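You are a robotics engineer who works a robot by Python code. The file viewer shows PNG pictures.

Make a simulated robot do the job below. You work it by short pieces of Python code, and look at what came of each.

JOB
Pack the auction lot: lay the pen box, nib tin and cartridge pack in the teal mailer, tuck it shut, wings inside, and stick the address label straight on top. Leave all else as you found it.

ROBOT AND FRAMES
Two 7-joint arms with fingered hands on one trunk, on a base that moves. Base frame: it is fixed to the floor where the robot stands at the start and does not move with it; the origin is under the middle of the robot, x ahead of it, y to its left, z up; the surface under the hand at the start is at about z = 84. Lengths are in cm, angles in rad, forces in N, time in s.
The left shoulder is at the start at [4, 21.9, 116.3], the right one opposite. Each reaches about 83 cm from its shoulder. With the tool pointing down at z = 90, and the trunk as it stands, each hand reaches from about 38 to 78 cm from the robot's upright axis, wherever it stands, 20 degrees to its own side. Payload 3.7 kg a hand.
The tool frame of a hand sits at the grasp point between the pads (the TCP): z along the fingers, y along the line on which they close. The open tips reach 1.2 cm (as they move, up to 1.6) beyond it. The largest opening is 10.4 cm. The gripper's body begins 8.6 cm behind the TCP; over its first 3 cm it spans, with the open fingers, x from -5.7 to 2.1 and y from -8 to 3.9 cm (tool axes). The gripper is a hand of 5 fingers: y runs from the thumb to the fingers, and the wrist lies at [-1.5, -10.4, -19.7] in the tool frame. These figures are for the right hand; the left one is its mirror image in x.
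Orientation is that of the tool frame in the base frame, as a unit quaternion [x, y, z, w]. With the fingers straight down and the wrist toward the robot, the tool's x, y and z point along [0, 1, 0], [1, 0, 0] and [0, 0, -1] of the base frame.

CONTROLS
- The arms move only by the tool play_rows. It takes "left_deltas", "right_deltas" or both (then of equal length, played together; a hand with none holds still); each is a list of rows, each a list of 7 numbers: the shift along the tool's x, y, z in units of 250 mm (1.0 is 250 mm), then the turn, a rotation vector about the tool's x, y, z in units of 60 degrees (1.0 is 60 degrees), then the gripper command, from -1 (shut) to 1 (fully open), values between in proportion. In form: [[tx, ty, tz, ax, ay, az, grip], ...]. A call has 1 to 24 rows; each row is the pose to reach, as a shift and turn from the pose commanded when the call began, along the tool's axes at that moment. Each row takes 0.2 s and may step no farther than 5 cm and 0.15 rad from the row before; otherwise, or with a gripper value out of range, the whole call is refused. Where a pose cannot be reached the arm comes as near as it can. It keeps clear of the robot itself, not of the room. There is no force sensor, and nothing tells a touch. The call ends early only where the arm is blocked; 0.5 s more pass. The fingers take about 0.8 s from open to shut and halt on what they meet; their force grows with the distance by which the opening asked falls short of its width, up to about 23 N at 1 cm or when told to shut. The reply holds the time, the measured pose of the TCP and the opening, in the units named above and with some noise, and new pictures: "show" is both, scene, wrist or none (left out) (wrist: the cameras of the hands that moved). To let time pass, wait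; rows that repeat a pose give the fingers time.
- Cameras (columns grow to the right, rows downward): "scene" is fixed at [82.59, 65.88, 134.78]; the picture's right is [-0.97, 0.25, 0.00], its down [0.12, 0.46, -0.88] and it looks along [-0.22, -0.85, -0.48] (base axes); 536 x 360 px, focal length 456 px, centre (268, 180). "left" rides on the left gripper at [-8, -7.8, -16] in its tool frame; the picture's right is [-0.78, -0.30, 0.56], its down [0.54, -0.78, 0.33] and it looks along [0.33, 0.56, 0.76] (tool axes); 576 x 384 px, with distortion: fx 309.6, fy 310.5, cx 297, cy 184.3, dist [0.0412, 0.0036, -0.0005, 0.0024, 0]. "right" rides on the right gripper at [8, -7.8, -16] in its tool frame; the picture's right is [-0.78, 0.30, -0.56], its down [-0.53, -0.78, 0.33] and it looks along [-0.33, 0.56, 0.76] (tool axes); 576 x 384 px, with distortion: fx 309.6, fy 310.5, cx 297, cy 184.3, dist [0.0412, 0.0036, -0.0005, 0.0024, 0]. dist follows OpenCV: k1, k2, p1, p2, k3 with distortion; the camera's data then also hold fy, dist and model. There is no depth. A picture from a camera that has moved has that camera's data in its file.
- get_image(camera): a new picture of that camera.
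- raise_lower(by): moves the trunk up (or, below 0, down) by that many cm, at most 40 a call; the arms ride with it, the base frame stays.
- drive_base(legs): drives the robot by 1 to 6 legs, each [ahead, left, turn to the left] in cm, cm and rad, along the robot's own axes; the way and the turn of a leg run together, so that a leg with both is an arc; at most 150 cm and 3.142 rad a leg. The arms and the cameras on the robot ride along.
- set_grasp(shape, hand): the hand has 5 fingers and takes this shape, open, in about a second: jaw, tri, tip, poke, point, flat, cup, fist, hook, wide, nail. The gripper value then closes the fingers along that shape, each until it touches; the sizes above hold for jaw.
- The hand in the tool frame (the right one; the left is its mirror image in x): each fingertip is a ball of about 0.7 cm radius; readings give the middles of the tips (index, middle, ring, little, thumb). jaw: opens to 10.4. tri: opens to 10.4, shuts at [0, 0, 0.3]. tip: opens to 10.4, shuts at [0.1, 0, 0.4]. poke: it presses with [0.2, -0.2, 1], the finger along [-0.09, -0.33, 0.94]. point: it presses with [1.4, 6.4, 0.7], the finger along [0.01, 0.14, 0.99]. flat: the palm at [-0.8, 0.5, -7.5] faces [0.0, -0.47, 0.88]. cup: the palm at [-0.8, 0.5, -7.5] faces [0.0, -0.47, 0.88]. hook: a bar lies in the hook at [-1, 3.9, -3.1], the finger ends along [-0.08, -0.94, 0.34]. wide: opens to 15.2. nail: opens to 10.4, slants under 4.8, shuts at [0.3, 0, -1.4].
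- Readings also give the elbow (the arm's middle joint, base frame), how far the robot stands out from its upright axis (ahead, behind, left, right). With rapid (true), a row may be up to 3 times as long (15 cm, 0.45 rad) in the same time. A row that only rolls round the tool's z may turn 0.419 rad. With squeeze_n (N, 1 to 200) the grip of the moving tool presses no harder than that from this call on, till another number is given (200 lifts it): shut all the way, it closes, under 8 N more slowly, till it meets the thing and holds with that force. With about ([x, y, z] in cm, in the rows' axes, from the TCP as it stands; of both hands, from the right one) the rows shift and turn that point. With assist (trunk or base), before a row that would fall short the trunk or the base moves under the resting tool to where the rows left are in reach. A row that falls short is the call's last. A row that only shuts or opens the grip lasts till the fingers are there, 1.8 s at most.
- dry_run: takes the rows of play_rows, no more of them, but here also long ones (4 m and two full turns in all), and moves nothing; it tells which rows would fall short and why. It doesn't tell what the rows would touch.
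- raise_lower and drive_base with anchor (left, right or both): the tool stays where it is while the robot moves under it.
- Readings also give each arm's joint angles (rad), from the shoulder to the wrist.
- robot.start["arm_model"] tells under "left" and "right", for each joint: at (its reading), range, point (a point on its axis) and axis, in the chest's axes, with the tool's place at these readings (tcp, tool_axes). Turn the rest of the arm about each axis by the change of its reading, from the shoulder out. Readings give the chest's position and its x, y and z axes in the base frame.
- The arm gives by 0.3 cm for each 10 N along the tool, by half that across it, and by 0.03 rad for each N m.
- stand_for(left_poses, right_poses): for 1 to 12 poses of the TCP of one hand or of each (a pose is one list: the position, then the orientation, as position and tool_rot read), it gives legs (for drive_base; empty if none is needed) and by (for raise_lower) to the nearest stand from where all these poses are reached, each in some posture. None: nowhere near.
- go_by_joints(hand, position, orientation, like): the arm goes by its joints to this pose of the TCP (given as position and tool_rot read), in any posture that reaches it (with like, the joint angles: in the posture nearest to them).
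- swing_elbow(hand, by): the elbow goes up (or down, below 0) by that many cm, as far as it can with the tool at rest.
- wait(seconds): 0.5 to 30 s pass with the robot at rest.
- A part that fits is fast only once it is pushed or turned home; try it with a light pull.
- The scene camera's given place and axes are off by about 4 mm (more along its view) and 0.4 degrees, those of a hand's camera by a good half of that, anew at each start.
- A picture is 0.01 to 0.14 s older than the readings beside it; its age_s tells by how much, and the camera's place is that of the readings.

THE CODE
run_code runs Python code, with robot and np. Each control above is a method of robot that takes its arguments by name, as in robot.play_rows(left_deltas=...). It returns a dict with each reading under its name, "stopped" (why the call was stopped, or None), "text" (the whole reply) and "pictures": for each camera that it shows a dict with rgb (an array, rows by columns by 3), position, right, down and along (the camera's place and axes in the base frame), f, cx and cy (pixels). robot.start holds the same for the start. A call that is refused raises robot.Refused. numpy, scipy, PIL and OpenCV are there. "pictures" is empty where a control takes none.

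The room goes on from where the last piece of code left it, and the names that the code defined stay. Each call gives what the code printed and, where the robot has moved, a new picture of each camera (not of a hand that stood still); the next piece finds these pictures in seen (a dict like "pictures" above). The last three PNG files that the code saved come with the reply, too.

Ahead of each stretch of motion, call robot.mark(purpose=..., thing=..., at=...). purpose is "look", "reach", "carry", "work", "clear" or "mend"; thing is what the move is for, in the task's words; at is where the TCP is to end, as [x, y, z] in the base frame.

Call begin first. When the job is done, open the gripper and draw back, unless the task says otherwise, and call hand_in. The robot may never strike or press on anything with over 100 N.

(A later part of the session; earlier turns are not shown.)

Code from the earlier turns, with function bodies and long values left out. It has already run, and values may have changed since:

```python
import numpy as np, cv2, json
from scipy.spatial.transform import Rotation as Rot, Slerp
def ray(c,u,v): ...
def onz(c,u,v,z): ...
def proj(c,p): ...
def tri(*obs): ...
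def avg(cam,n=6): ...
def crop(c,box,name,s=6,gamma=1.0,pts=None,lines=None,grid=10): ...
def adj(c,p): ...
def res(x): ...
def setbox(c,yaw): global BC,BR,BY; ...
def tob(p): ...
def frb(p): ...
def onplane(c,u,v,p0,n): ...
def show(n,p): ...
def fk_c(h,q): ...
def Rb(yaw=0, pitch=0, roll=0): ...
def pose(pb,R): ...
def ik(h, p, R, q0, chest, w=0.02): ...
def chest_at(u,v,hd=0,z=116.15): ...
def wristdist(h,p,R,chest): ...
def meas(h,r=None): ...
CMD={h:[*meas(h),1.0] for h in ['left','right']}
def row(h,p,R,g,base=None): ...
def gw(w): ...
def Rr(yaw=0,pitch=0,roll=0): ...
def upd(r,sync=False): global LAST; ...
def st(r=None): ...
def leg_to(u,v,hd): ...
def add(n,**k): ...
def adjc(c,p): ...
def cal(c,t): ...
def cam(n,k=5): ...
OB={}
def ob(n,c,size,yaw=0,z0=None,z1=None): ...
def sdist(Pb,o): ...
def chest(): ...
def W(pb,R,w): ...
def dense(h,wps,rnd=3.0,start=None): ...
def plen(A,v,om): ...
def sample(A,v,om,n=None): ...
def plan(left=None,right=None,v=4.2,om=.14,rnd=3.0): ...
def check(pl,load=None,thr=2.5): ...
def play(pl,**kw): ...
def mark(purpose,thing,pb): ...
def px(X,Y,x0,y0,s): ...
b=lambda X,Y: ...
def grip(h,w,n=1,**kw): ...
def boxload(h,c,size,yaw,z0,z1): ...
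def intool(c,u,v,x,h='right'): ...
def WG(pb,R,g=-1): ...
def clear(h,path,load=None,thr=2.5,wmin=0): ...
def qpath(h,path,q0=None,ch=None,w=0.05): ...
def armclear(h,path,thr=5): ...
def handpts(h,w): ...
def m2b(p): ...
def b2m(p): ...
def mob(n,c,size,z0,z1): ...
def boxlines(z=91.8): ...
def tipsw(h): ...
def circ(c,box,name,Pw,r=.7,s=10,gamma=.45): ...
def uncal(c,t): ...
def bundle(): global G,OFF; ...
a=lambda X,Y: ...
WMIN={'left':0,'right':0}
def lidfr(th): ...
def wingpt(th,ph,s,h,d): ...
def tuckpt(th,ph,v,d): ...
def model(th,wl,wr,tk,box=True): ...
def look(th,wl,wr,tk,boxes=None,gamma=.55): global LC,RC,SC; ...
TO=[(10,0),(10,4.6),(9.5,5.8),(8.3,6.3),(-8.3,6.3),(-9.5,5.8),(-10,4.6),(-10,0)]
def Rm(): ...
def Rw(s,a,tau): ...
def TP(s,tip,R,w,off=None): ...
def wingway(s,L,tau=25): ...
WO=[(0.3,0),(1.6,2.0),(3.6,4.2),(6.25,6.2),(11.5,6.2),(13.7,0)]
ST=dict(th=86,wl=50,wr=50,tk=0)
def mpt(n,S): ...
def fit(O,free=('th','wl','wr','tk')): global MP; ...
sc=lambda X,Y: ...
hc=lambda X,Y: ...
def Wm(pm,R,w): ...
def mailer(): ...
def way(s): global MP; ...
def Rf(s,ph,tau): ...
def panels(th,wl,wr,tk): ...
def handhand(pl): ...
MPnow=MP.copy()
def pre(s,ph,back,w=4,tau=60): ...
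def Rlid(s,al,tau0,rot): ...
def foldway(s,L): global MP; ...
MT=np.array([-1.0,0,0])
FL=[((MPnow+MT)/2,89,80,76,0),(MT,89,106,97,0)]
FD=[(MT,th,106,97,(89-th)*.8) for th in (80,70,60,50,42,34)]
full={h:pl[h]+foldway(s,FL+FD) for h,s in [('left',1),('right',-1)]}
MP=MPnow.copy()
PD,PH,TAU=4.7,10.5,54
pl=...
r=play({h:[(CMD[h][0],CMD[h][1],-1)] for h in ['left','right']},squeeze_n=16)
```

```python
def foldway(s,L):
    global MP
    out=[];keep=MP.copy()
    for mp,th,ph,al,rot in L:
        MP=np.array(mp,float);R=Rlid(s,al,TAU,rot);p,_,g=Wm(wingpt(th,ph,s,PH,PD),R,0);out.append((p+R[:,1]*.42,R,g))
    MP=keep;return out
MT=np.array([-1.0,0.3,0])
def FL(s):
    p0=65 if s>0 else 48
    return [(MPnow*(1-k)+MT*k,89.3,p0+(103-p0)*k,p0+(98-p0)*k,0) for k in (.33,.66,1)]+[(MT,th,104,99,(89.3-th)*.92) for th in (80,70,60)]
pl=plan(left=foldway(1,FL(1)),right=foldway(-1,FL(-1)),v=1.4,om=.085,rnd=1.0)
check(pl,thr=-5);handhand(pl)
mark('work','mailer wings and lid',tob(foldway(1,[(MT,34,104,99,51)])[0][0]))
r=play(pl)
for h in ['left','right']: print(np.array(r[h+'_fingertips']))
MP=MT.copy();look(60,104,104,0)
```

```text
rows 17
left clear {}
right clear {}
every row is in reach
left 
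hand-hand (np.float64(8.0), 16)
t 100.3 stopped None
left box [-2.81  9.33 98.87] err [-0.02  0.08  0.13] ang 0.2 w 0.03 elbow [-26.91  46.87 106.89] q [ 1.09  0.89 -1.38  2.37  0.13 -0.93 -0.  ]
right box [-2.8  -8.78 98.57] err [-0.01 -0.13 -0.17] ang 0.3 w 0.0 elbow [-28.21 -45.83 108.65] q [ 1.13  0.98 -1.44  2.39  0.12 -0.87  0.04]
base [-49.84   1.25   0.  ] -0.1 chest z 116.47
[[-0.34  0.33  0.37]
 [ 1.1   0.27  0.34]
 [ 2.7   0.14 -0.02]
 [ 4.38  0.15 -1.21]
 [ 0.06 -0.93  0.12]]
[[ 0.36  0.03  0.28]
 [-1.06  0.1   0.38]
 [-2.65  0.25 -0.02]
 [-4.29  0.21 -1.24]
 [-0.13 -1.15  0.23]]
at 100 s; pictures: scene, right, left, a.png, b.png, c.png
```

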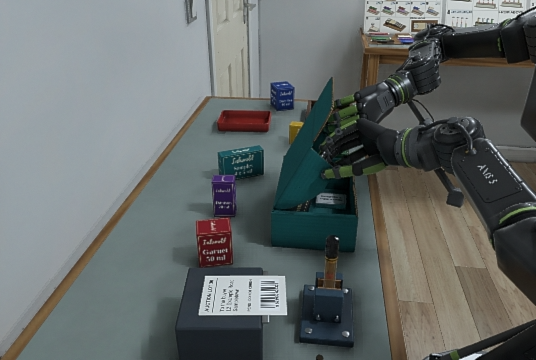

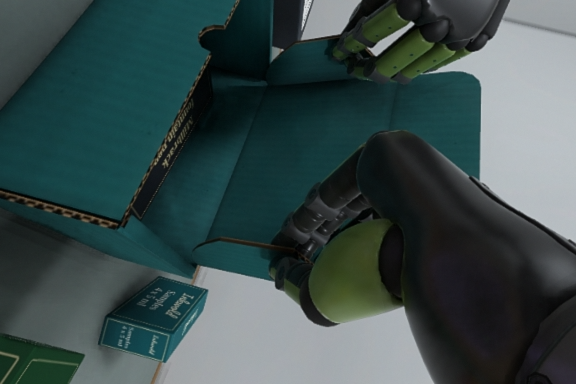

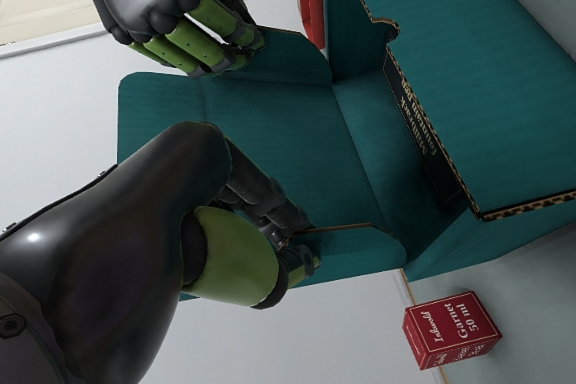

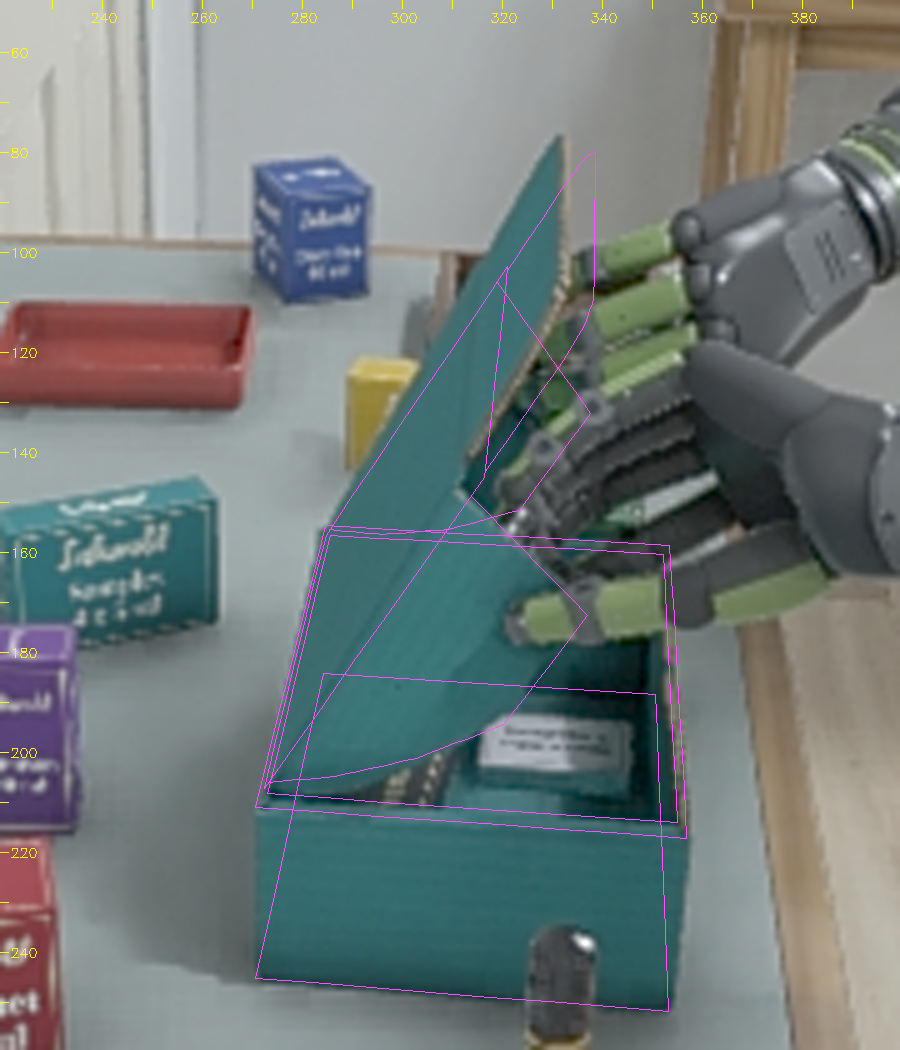

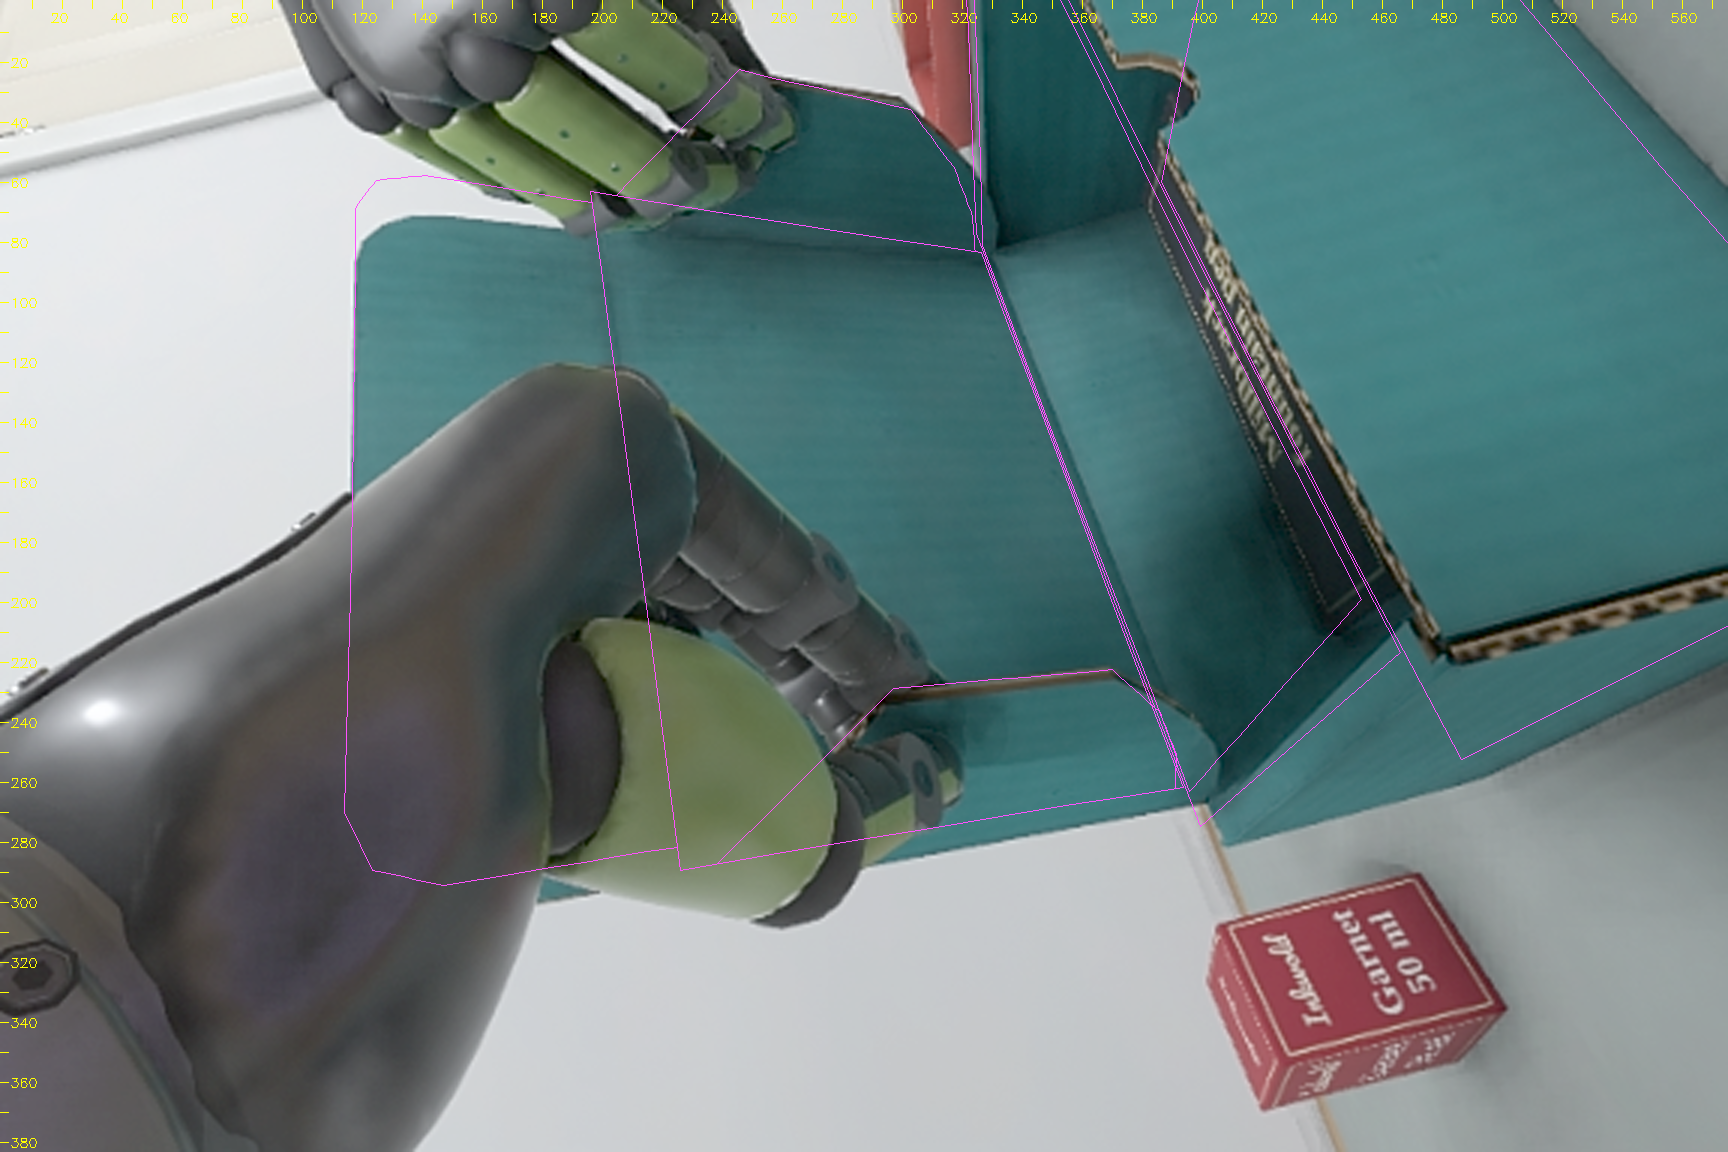

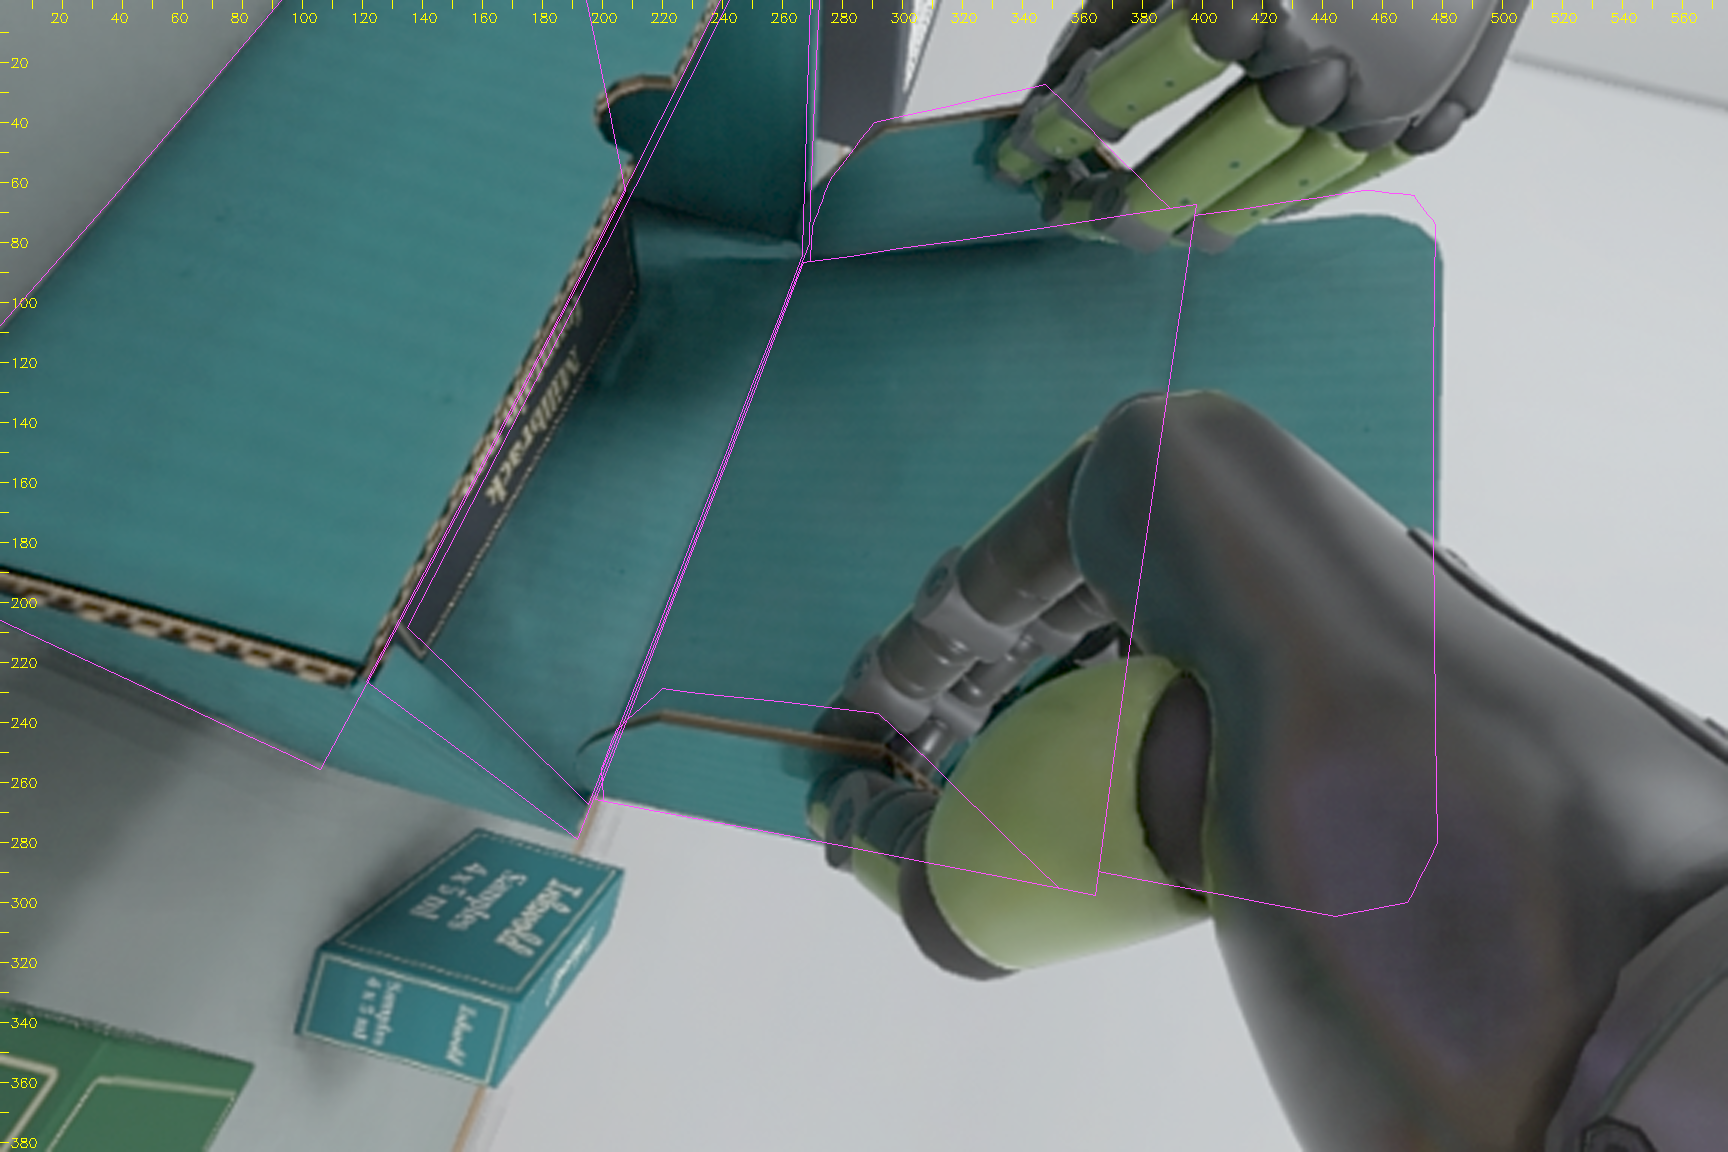

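```python
FD=[(MT,th,105,99,(89.3-th)*.9) for th in (52,43,33)]
pl=plan(left=foldway(1,FD),right=foldway(-1,FD),v=1.0,om=.07,rnd=.8)
check(pl,thr=-5);handhand(pl)
r=play(pl)
for h in ['left','right']: print(np.array(r[h+'_fingertips']),b2m(tob(tipsw(h))))
look(34,104,104,0)
```

```text
rows 8
left clear {}
right clear {}
every row is in reach
left 
hand-hand (np.float64(7.8), 2)
t 102.3 stopped None
left box [-5.04  9.21 94.07] err [-0.16  0.04  0.21] ang 0.5 w 0.03 elbow [-33.56  46.11  98.54] q [ 0.6   0.86 -1.38  2.26 -0.92 -0.81  0.24]
right box [-4.82 -8.52 93.91] err [0.06 0.05 0.05] ang 0.2 w 0.0 elbow [-33.94 -44.89 100.5 ] q [ 0.63  0.95 -1.41  2.27 -0.96 -0.79  0.33]
base [-49.84   1.24   0.  ] -0.1 chest z 116.47
[[-0.34  0.33  0.37]
 [ 1.1   0.27  0.34]
 [ 2.79  0.21  0.  ]
 [ 4.38  0.15 -1.21]
 [ 0.06 -0.93  0.12]] [[-3.66  8.57 93.75]
 [-3.63  8.82 95.17]
 [-3.89  9.07 96.86]
 [-5.03  9.23 98.5 ]
 [-4.01  9.85 94.01]]
[[ 0.36  0.03  0.28]
 [-1.16  0.16  0.42]
 [-2.68  0.21  0.03]
 [-4.29  0.21 -1.24]
 [ 0.11 -1.14  0.19]] [[-3.56 -8.77 93.54]
 [-3.33 -8.84 95.05]
 [-3.64 -8.95 96.59]
 [-4.82 -9.03 98.26]
 [-3.75 -9.95 93.65]]
at 102 s; pictures: scene, right, left, a.png, b.png, c.png
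```

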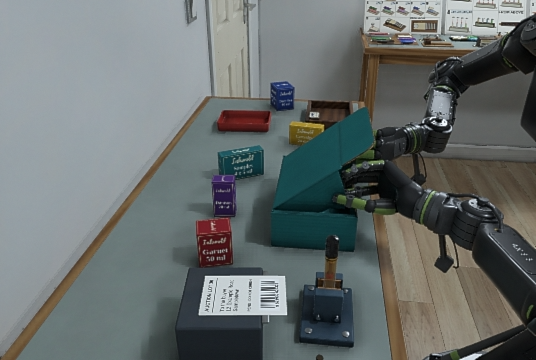

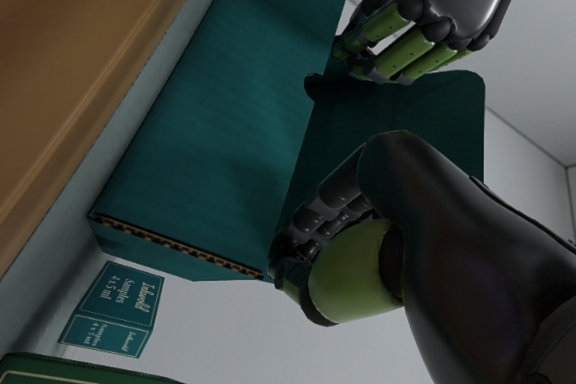

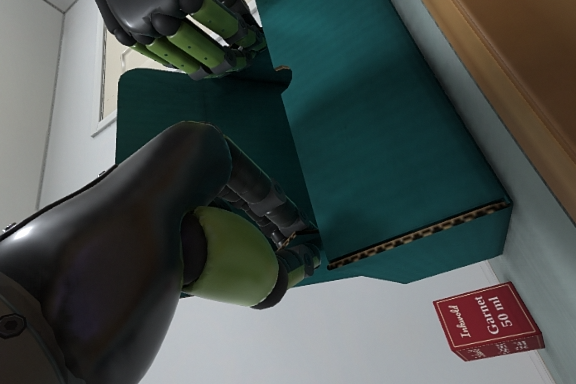

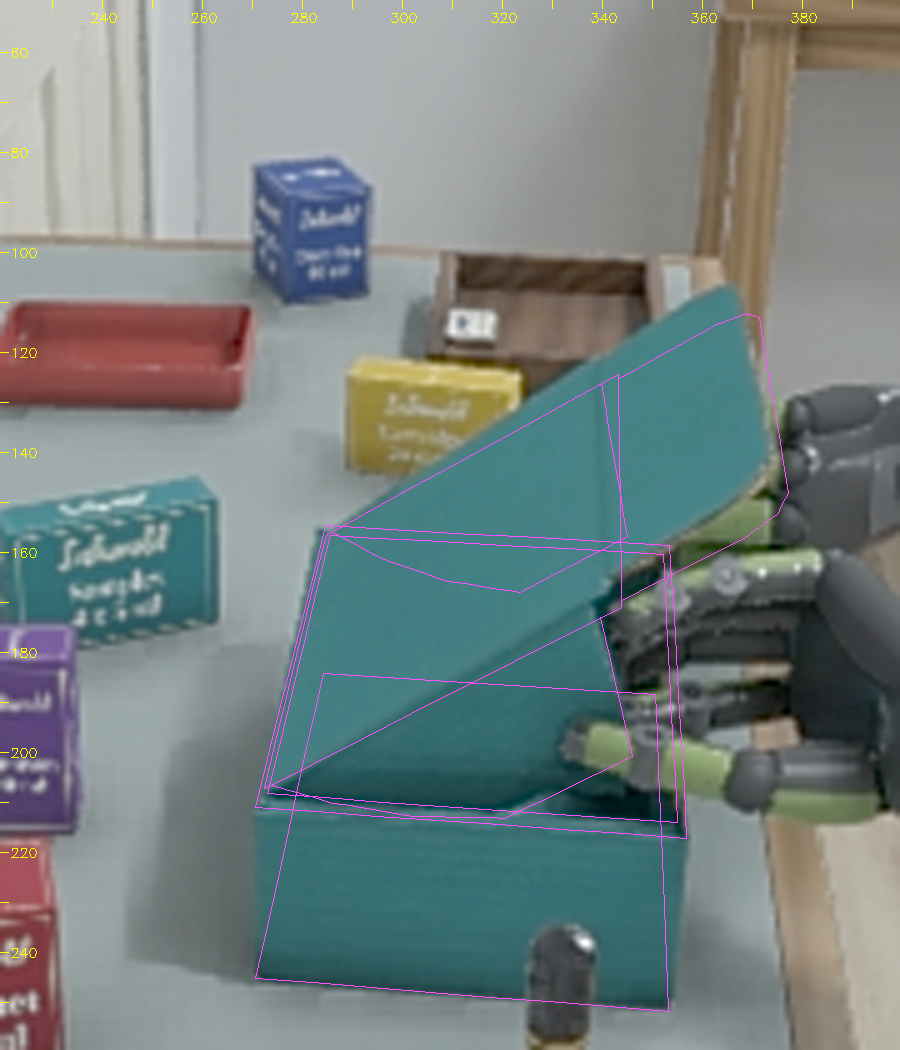

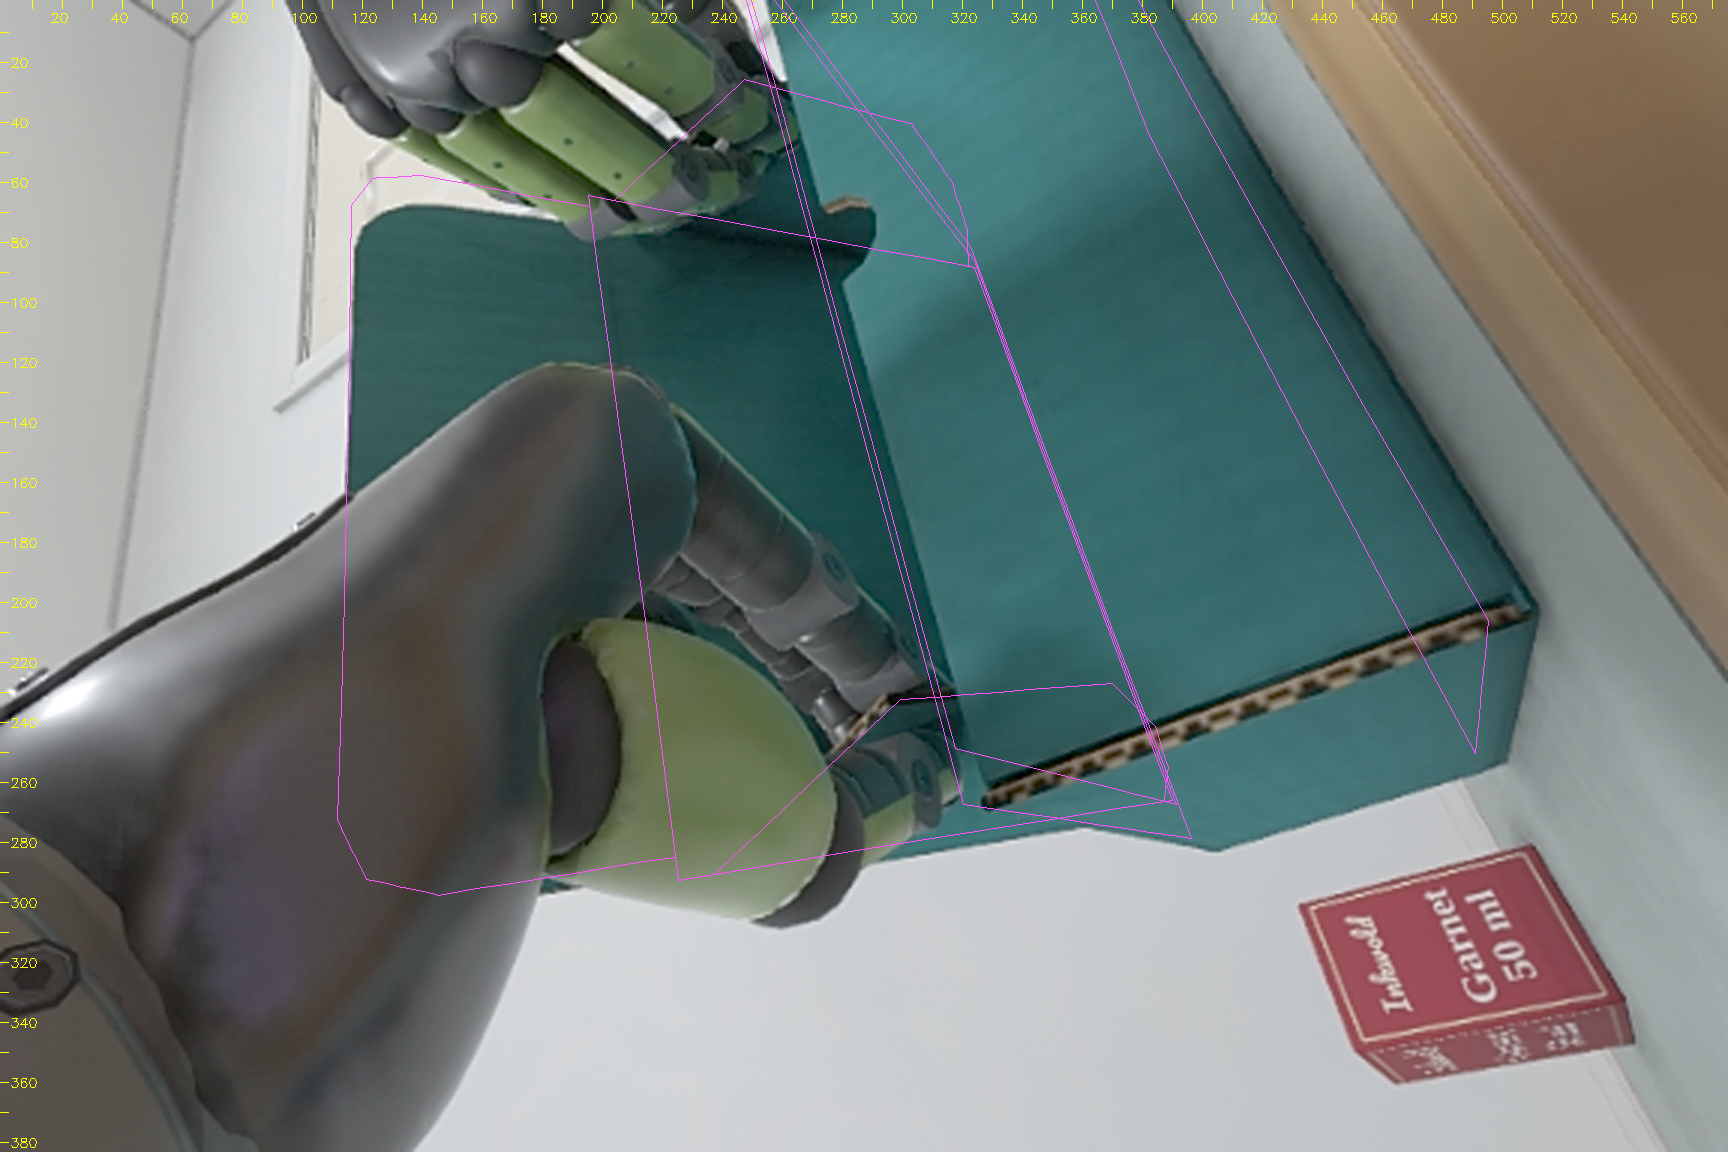

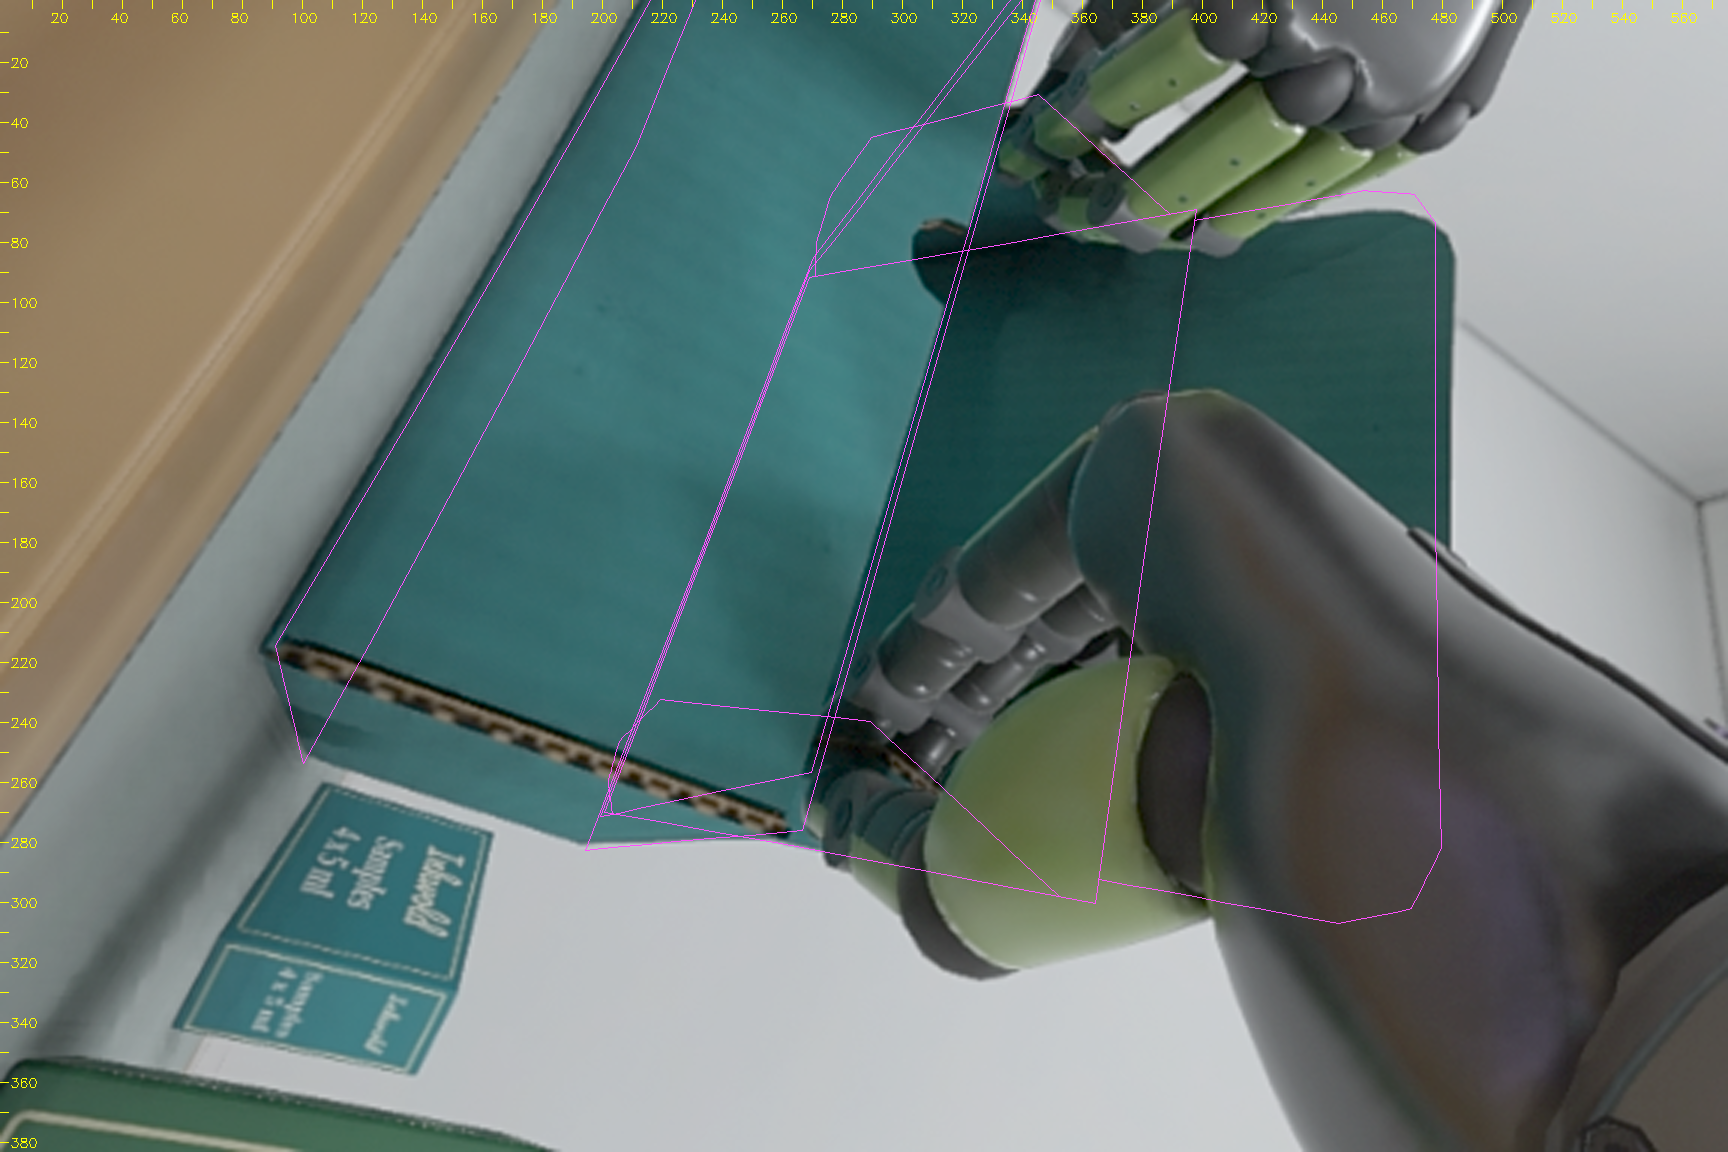

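```python
st()
```

```text
t 102.3 stopped None
left box [-5.04  9.21 94.07] err [-0.16  0.04  0.21] ang 0.5 w 0.03 elbow [-33.56  46.11  98.54] q [ 0.6   0.86 -1.38  2.26 -0.92 -0.81  0.24]
right box [-4.82 -8.52 93.91] err [0.06 0.05 0.05] ang 0.2 w 0.0 elbow [-33.94 -44.89 100.5 ] q [ 0.63  0.95 -1.41  2.27 -0.96 -0.79  0.33]
base [-49.84   1.24   0.  ] -0.1 chest z 116.47
at 102 s; pictures: none, as the robot has not moved
```

```python
look(36,102,102,0)
print(MP, ST if 'ST' in globals() else None)
```

```text
[-1.   0.3  0. ] {'th': np.float64(89.1), 'wl': np.float64(64.8), 'wr': np.float64(47.0), 'tk': 0}
at 102 s; pictures: a.png, b.png, c.png
```

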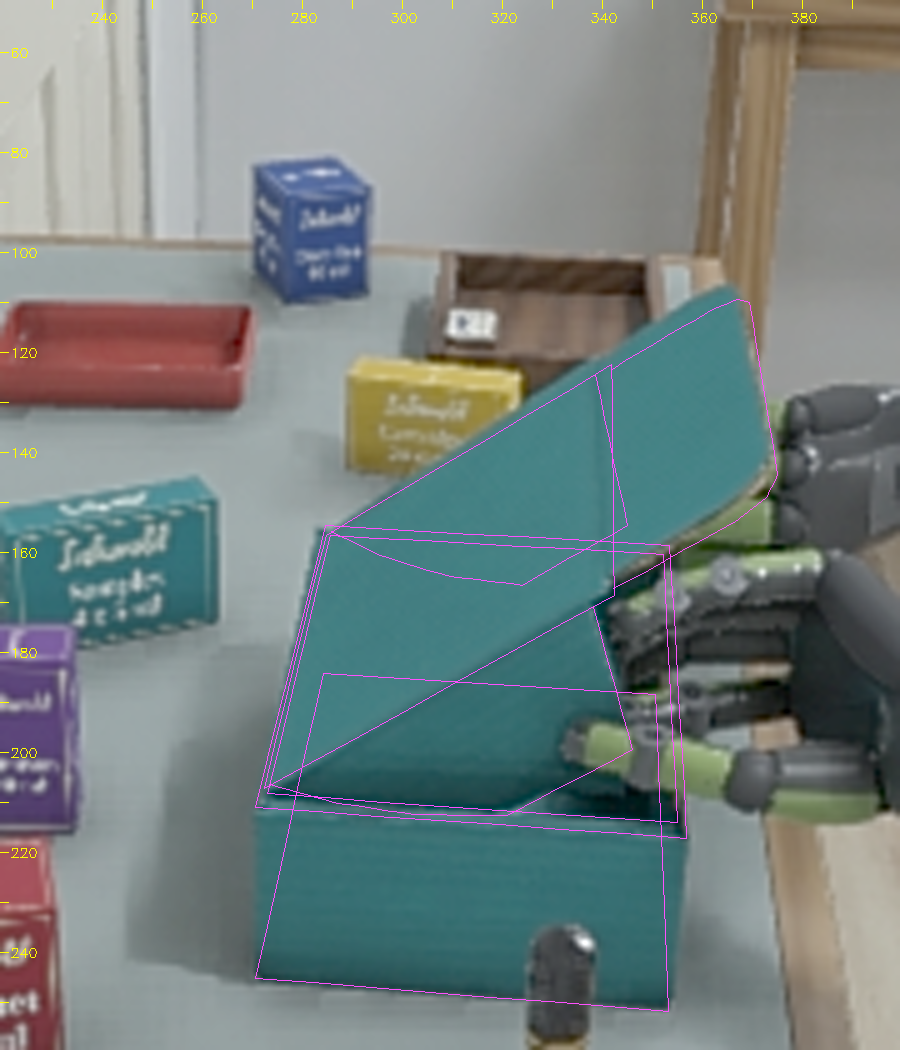

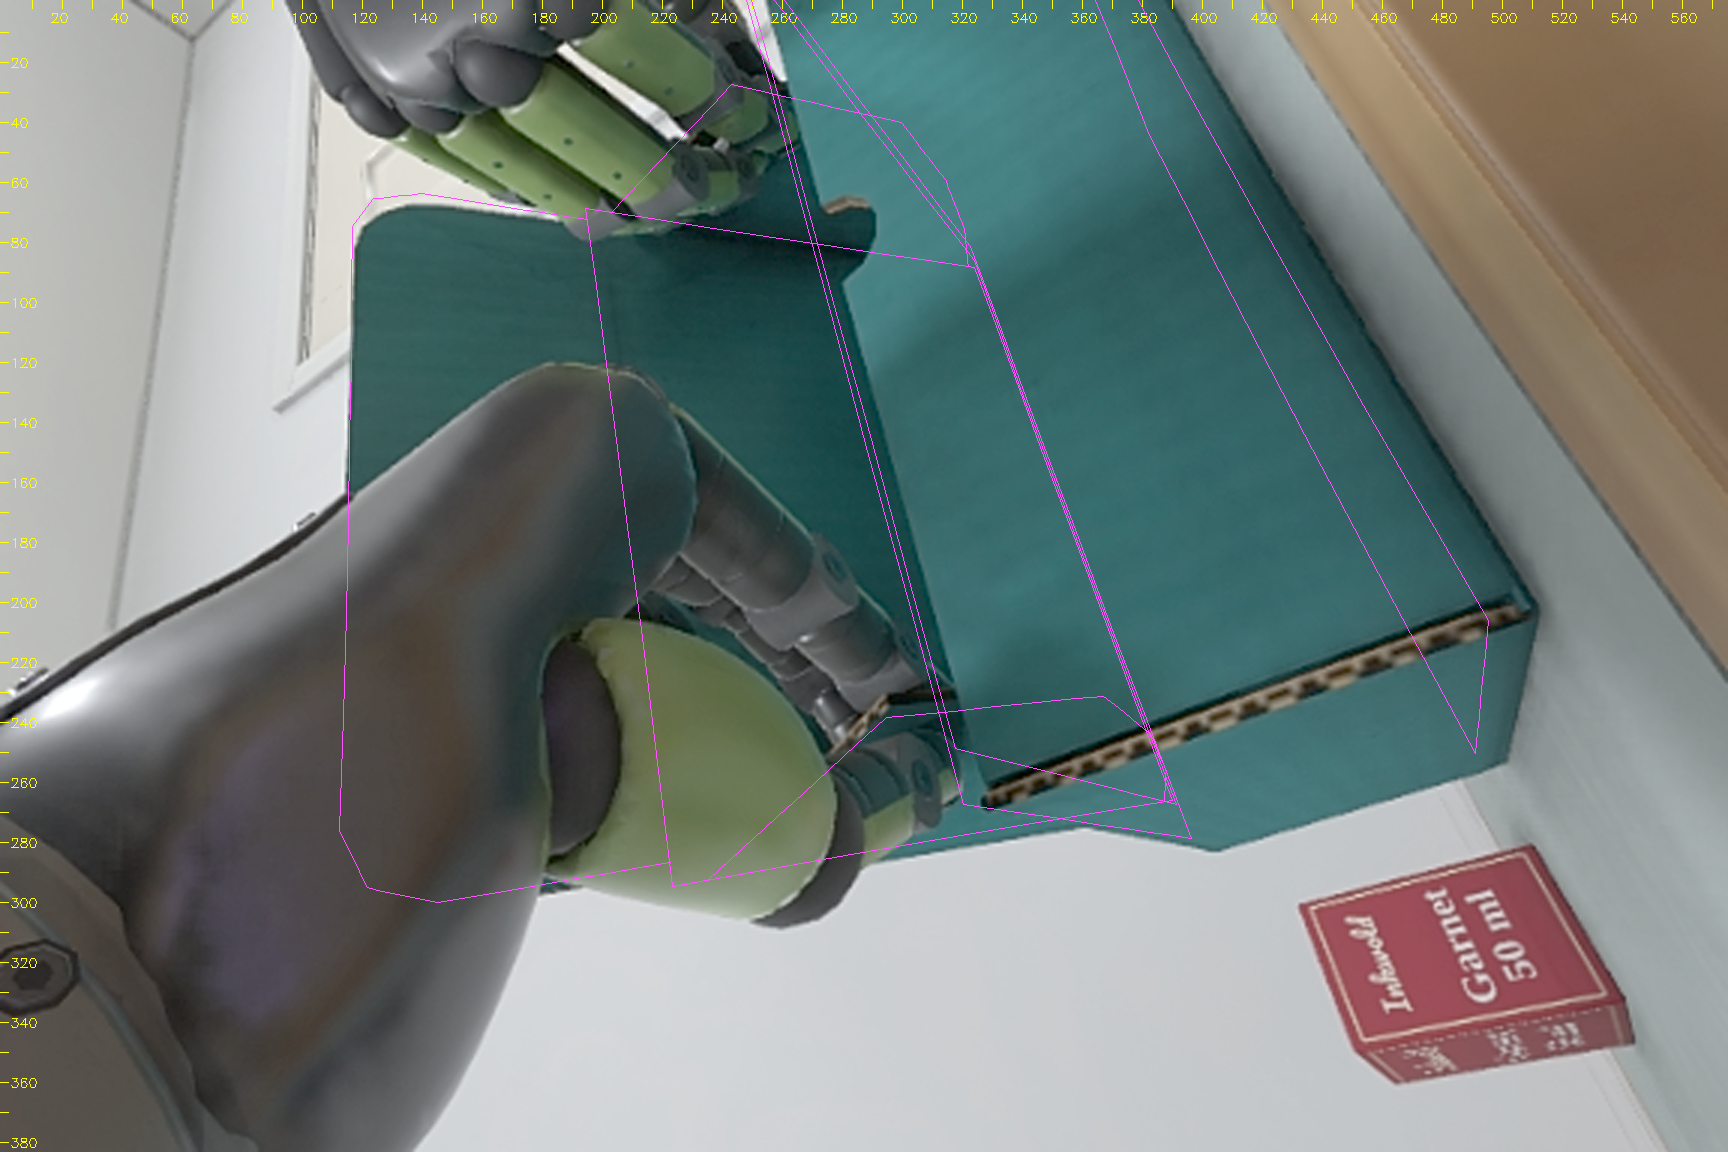

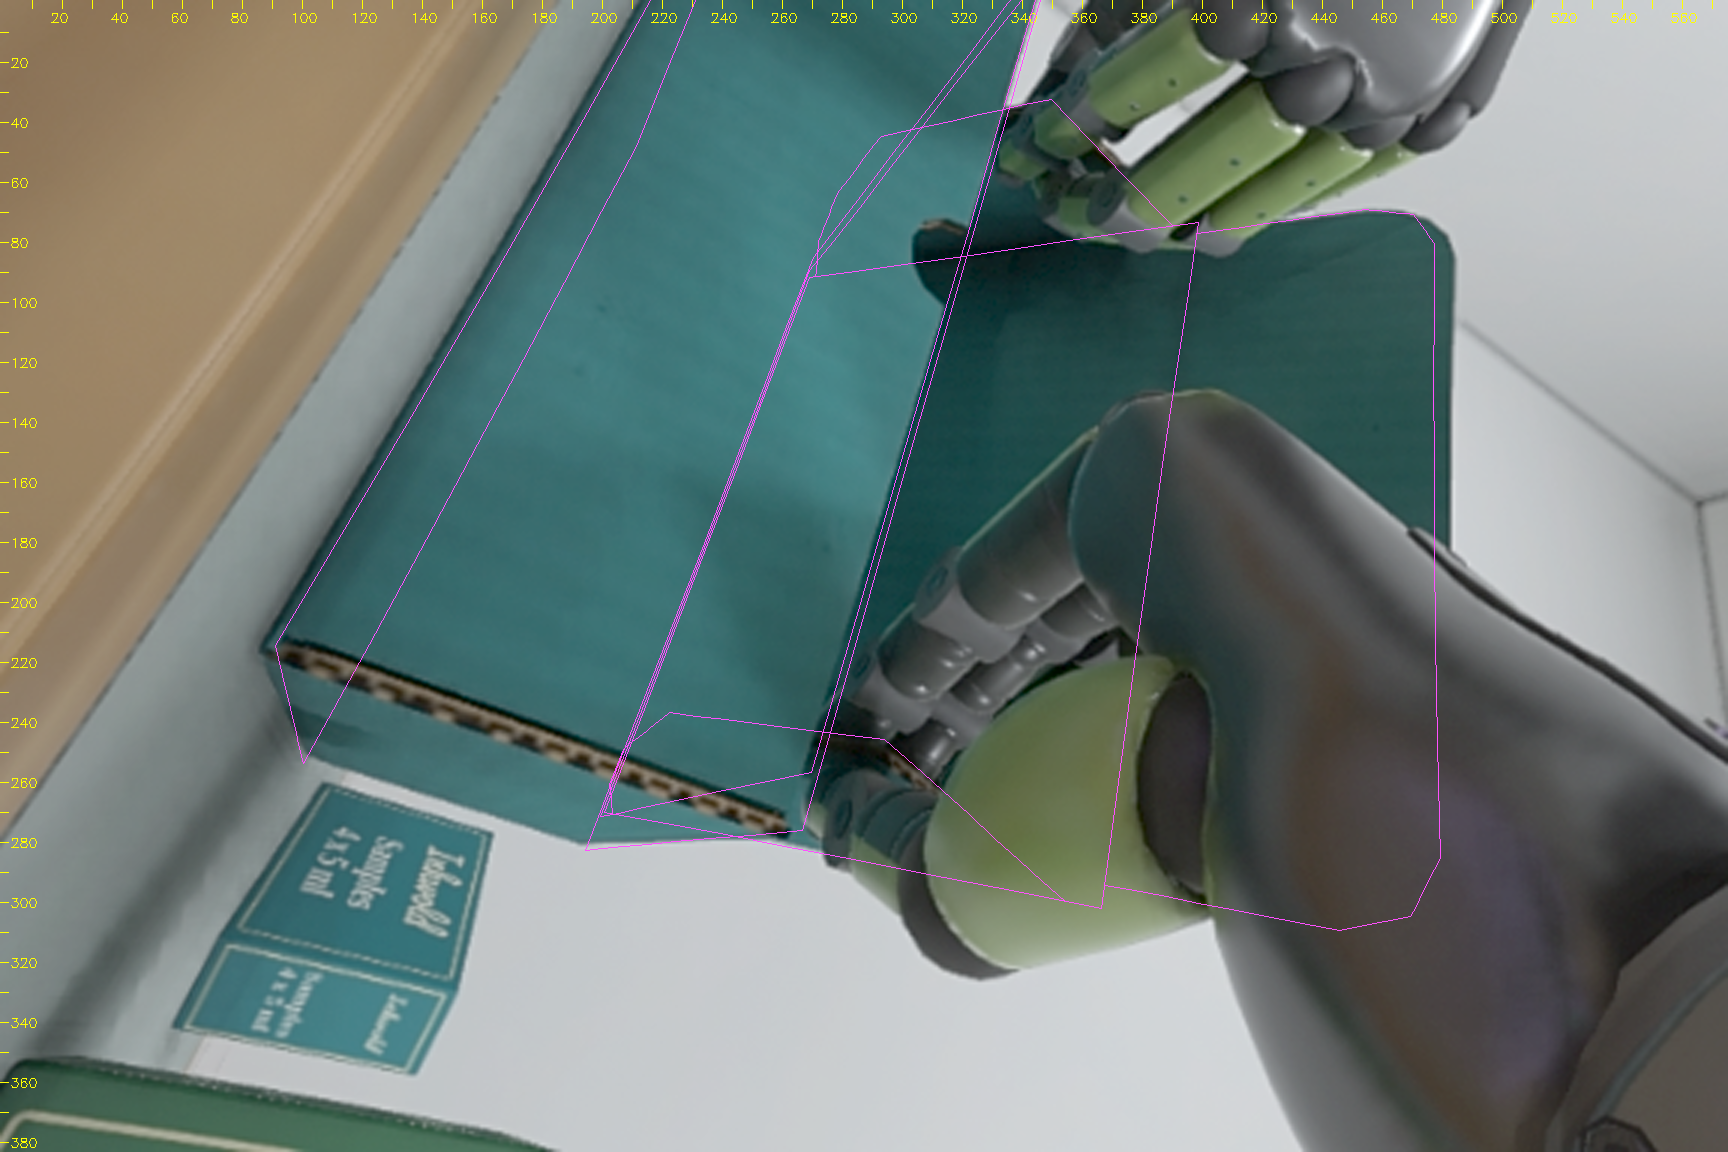

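```python
print(WO,TO,TAU,PH,PD,WMIN)
for h in CMD:
    print(h,tob(CMD[h][0]));print((BR.T@CMD[h][1]).round(2))
    print(np.array([tob(x) for x in tipsw(h)]))
for s,h in [(1,'left'),(-1,'right')]:
    for th,rot in [(33,50.7),(30.5,53.2)]:
        p,R,g=foldway(s,[(MT,th,105,99,rot)])[0];print(h,th,tob(p))
mailer();panels(36,95,95,-3)
print(list(OB))
for h in CMD: clear(h,[CMD[h]],None,2.5)
print(robot.start['arm_model']['right']['range'])
```

```text
[(0.3, 0), (1.6, 2.0), (3.6, 4.2), (6.25, 6.2), (11.5, 6.2), (13.7, 0)] [(10, 0), (10, 4.6), (9.5, 5.8), (8.3, 6.3), (-8.3, 6.3), (-9.5, 5.8), (-10, 4.6), (-10, 0)] 54 10.5 4.7 {'left': 0, 'right': 0}
left [-4.89  9.17 93.86]
[[ 0.05  0.1   0.99]
 [ 0.13 -0.99  0.09]
 [ 0.99  0.12 -0.06]]
[[-4.66  8.87 93.75]
 [-4.63  9.12 95.17]
 [-4.89  9.37 96.86]
 [-6.03  9.53 98.5 ]
 [-5.01 10.15 94.01]]
right [-4.89 -8.57 93.86]
[[-0.05  0.1   0.99]
 [ 0.13  0.99 -0.09]
 [-0.99  0.12 -0.06]]
[[-4.56 -8.47 93.54]
 [-4.33 -8.54 95.05]
 [-4.64 -8.65 96.59]
 [-5.82 -8.73 98.26]
 [-4.75 -9.65 93.65]]
left 33 [-4.89  9.17 93.86]
left 30.5 [-4.96  9.17 93.37]
right 33 [-4.89 -8.57 93.86]
right 30.5 [-4.96 -8.57 93.37]
['table', 'wall', 'front', 'sideL', 'sideR', 'samples', 'green', 'yellow', 'tray', 'garnet', 'purple', 'disp', 'vise', 'visebase', 'pen', 'back', 'tap', 'lid', 'tuck', 'wingL', 'wingR']
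left clear {'front': (0.6, 0), 'sideL': (0.6, 0), 'lid': (1.1, 0), 'tuck': (1.3, 0), 'wingL': (-0.9, 0)}
right clear {'front': (0.6, 0), 'sideR': (0.6, 0), 'lid': (1.1, 0), 'tuck': (1.3, 0), 'wingR': (-0.9, 0)}
[[-1.15192, 2.96706], [-0.40143, 2.56563], [-2.56563, 2.56563], [0.03491, 2.51327], [-2.86234, 2.86234], [-2.00713, 2.00713], [-3.00197, 3.00197]]
at 102 s; pictures: none, as the robot has not moved
```

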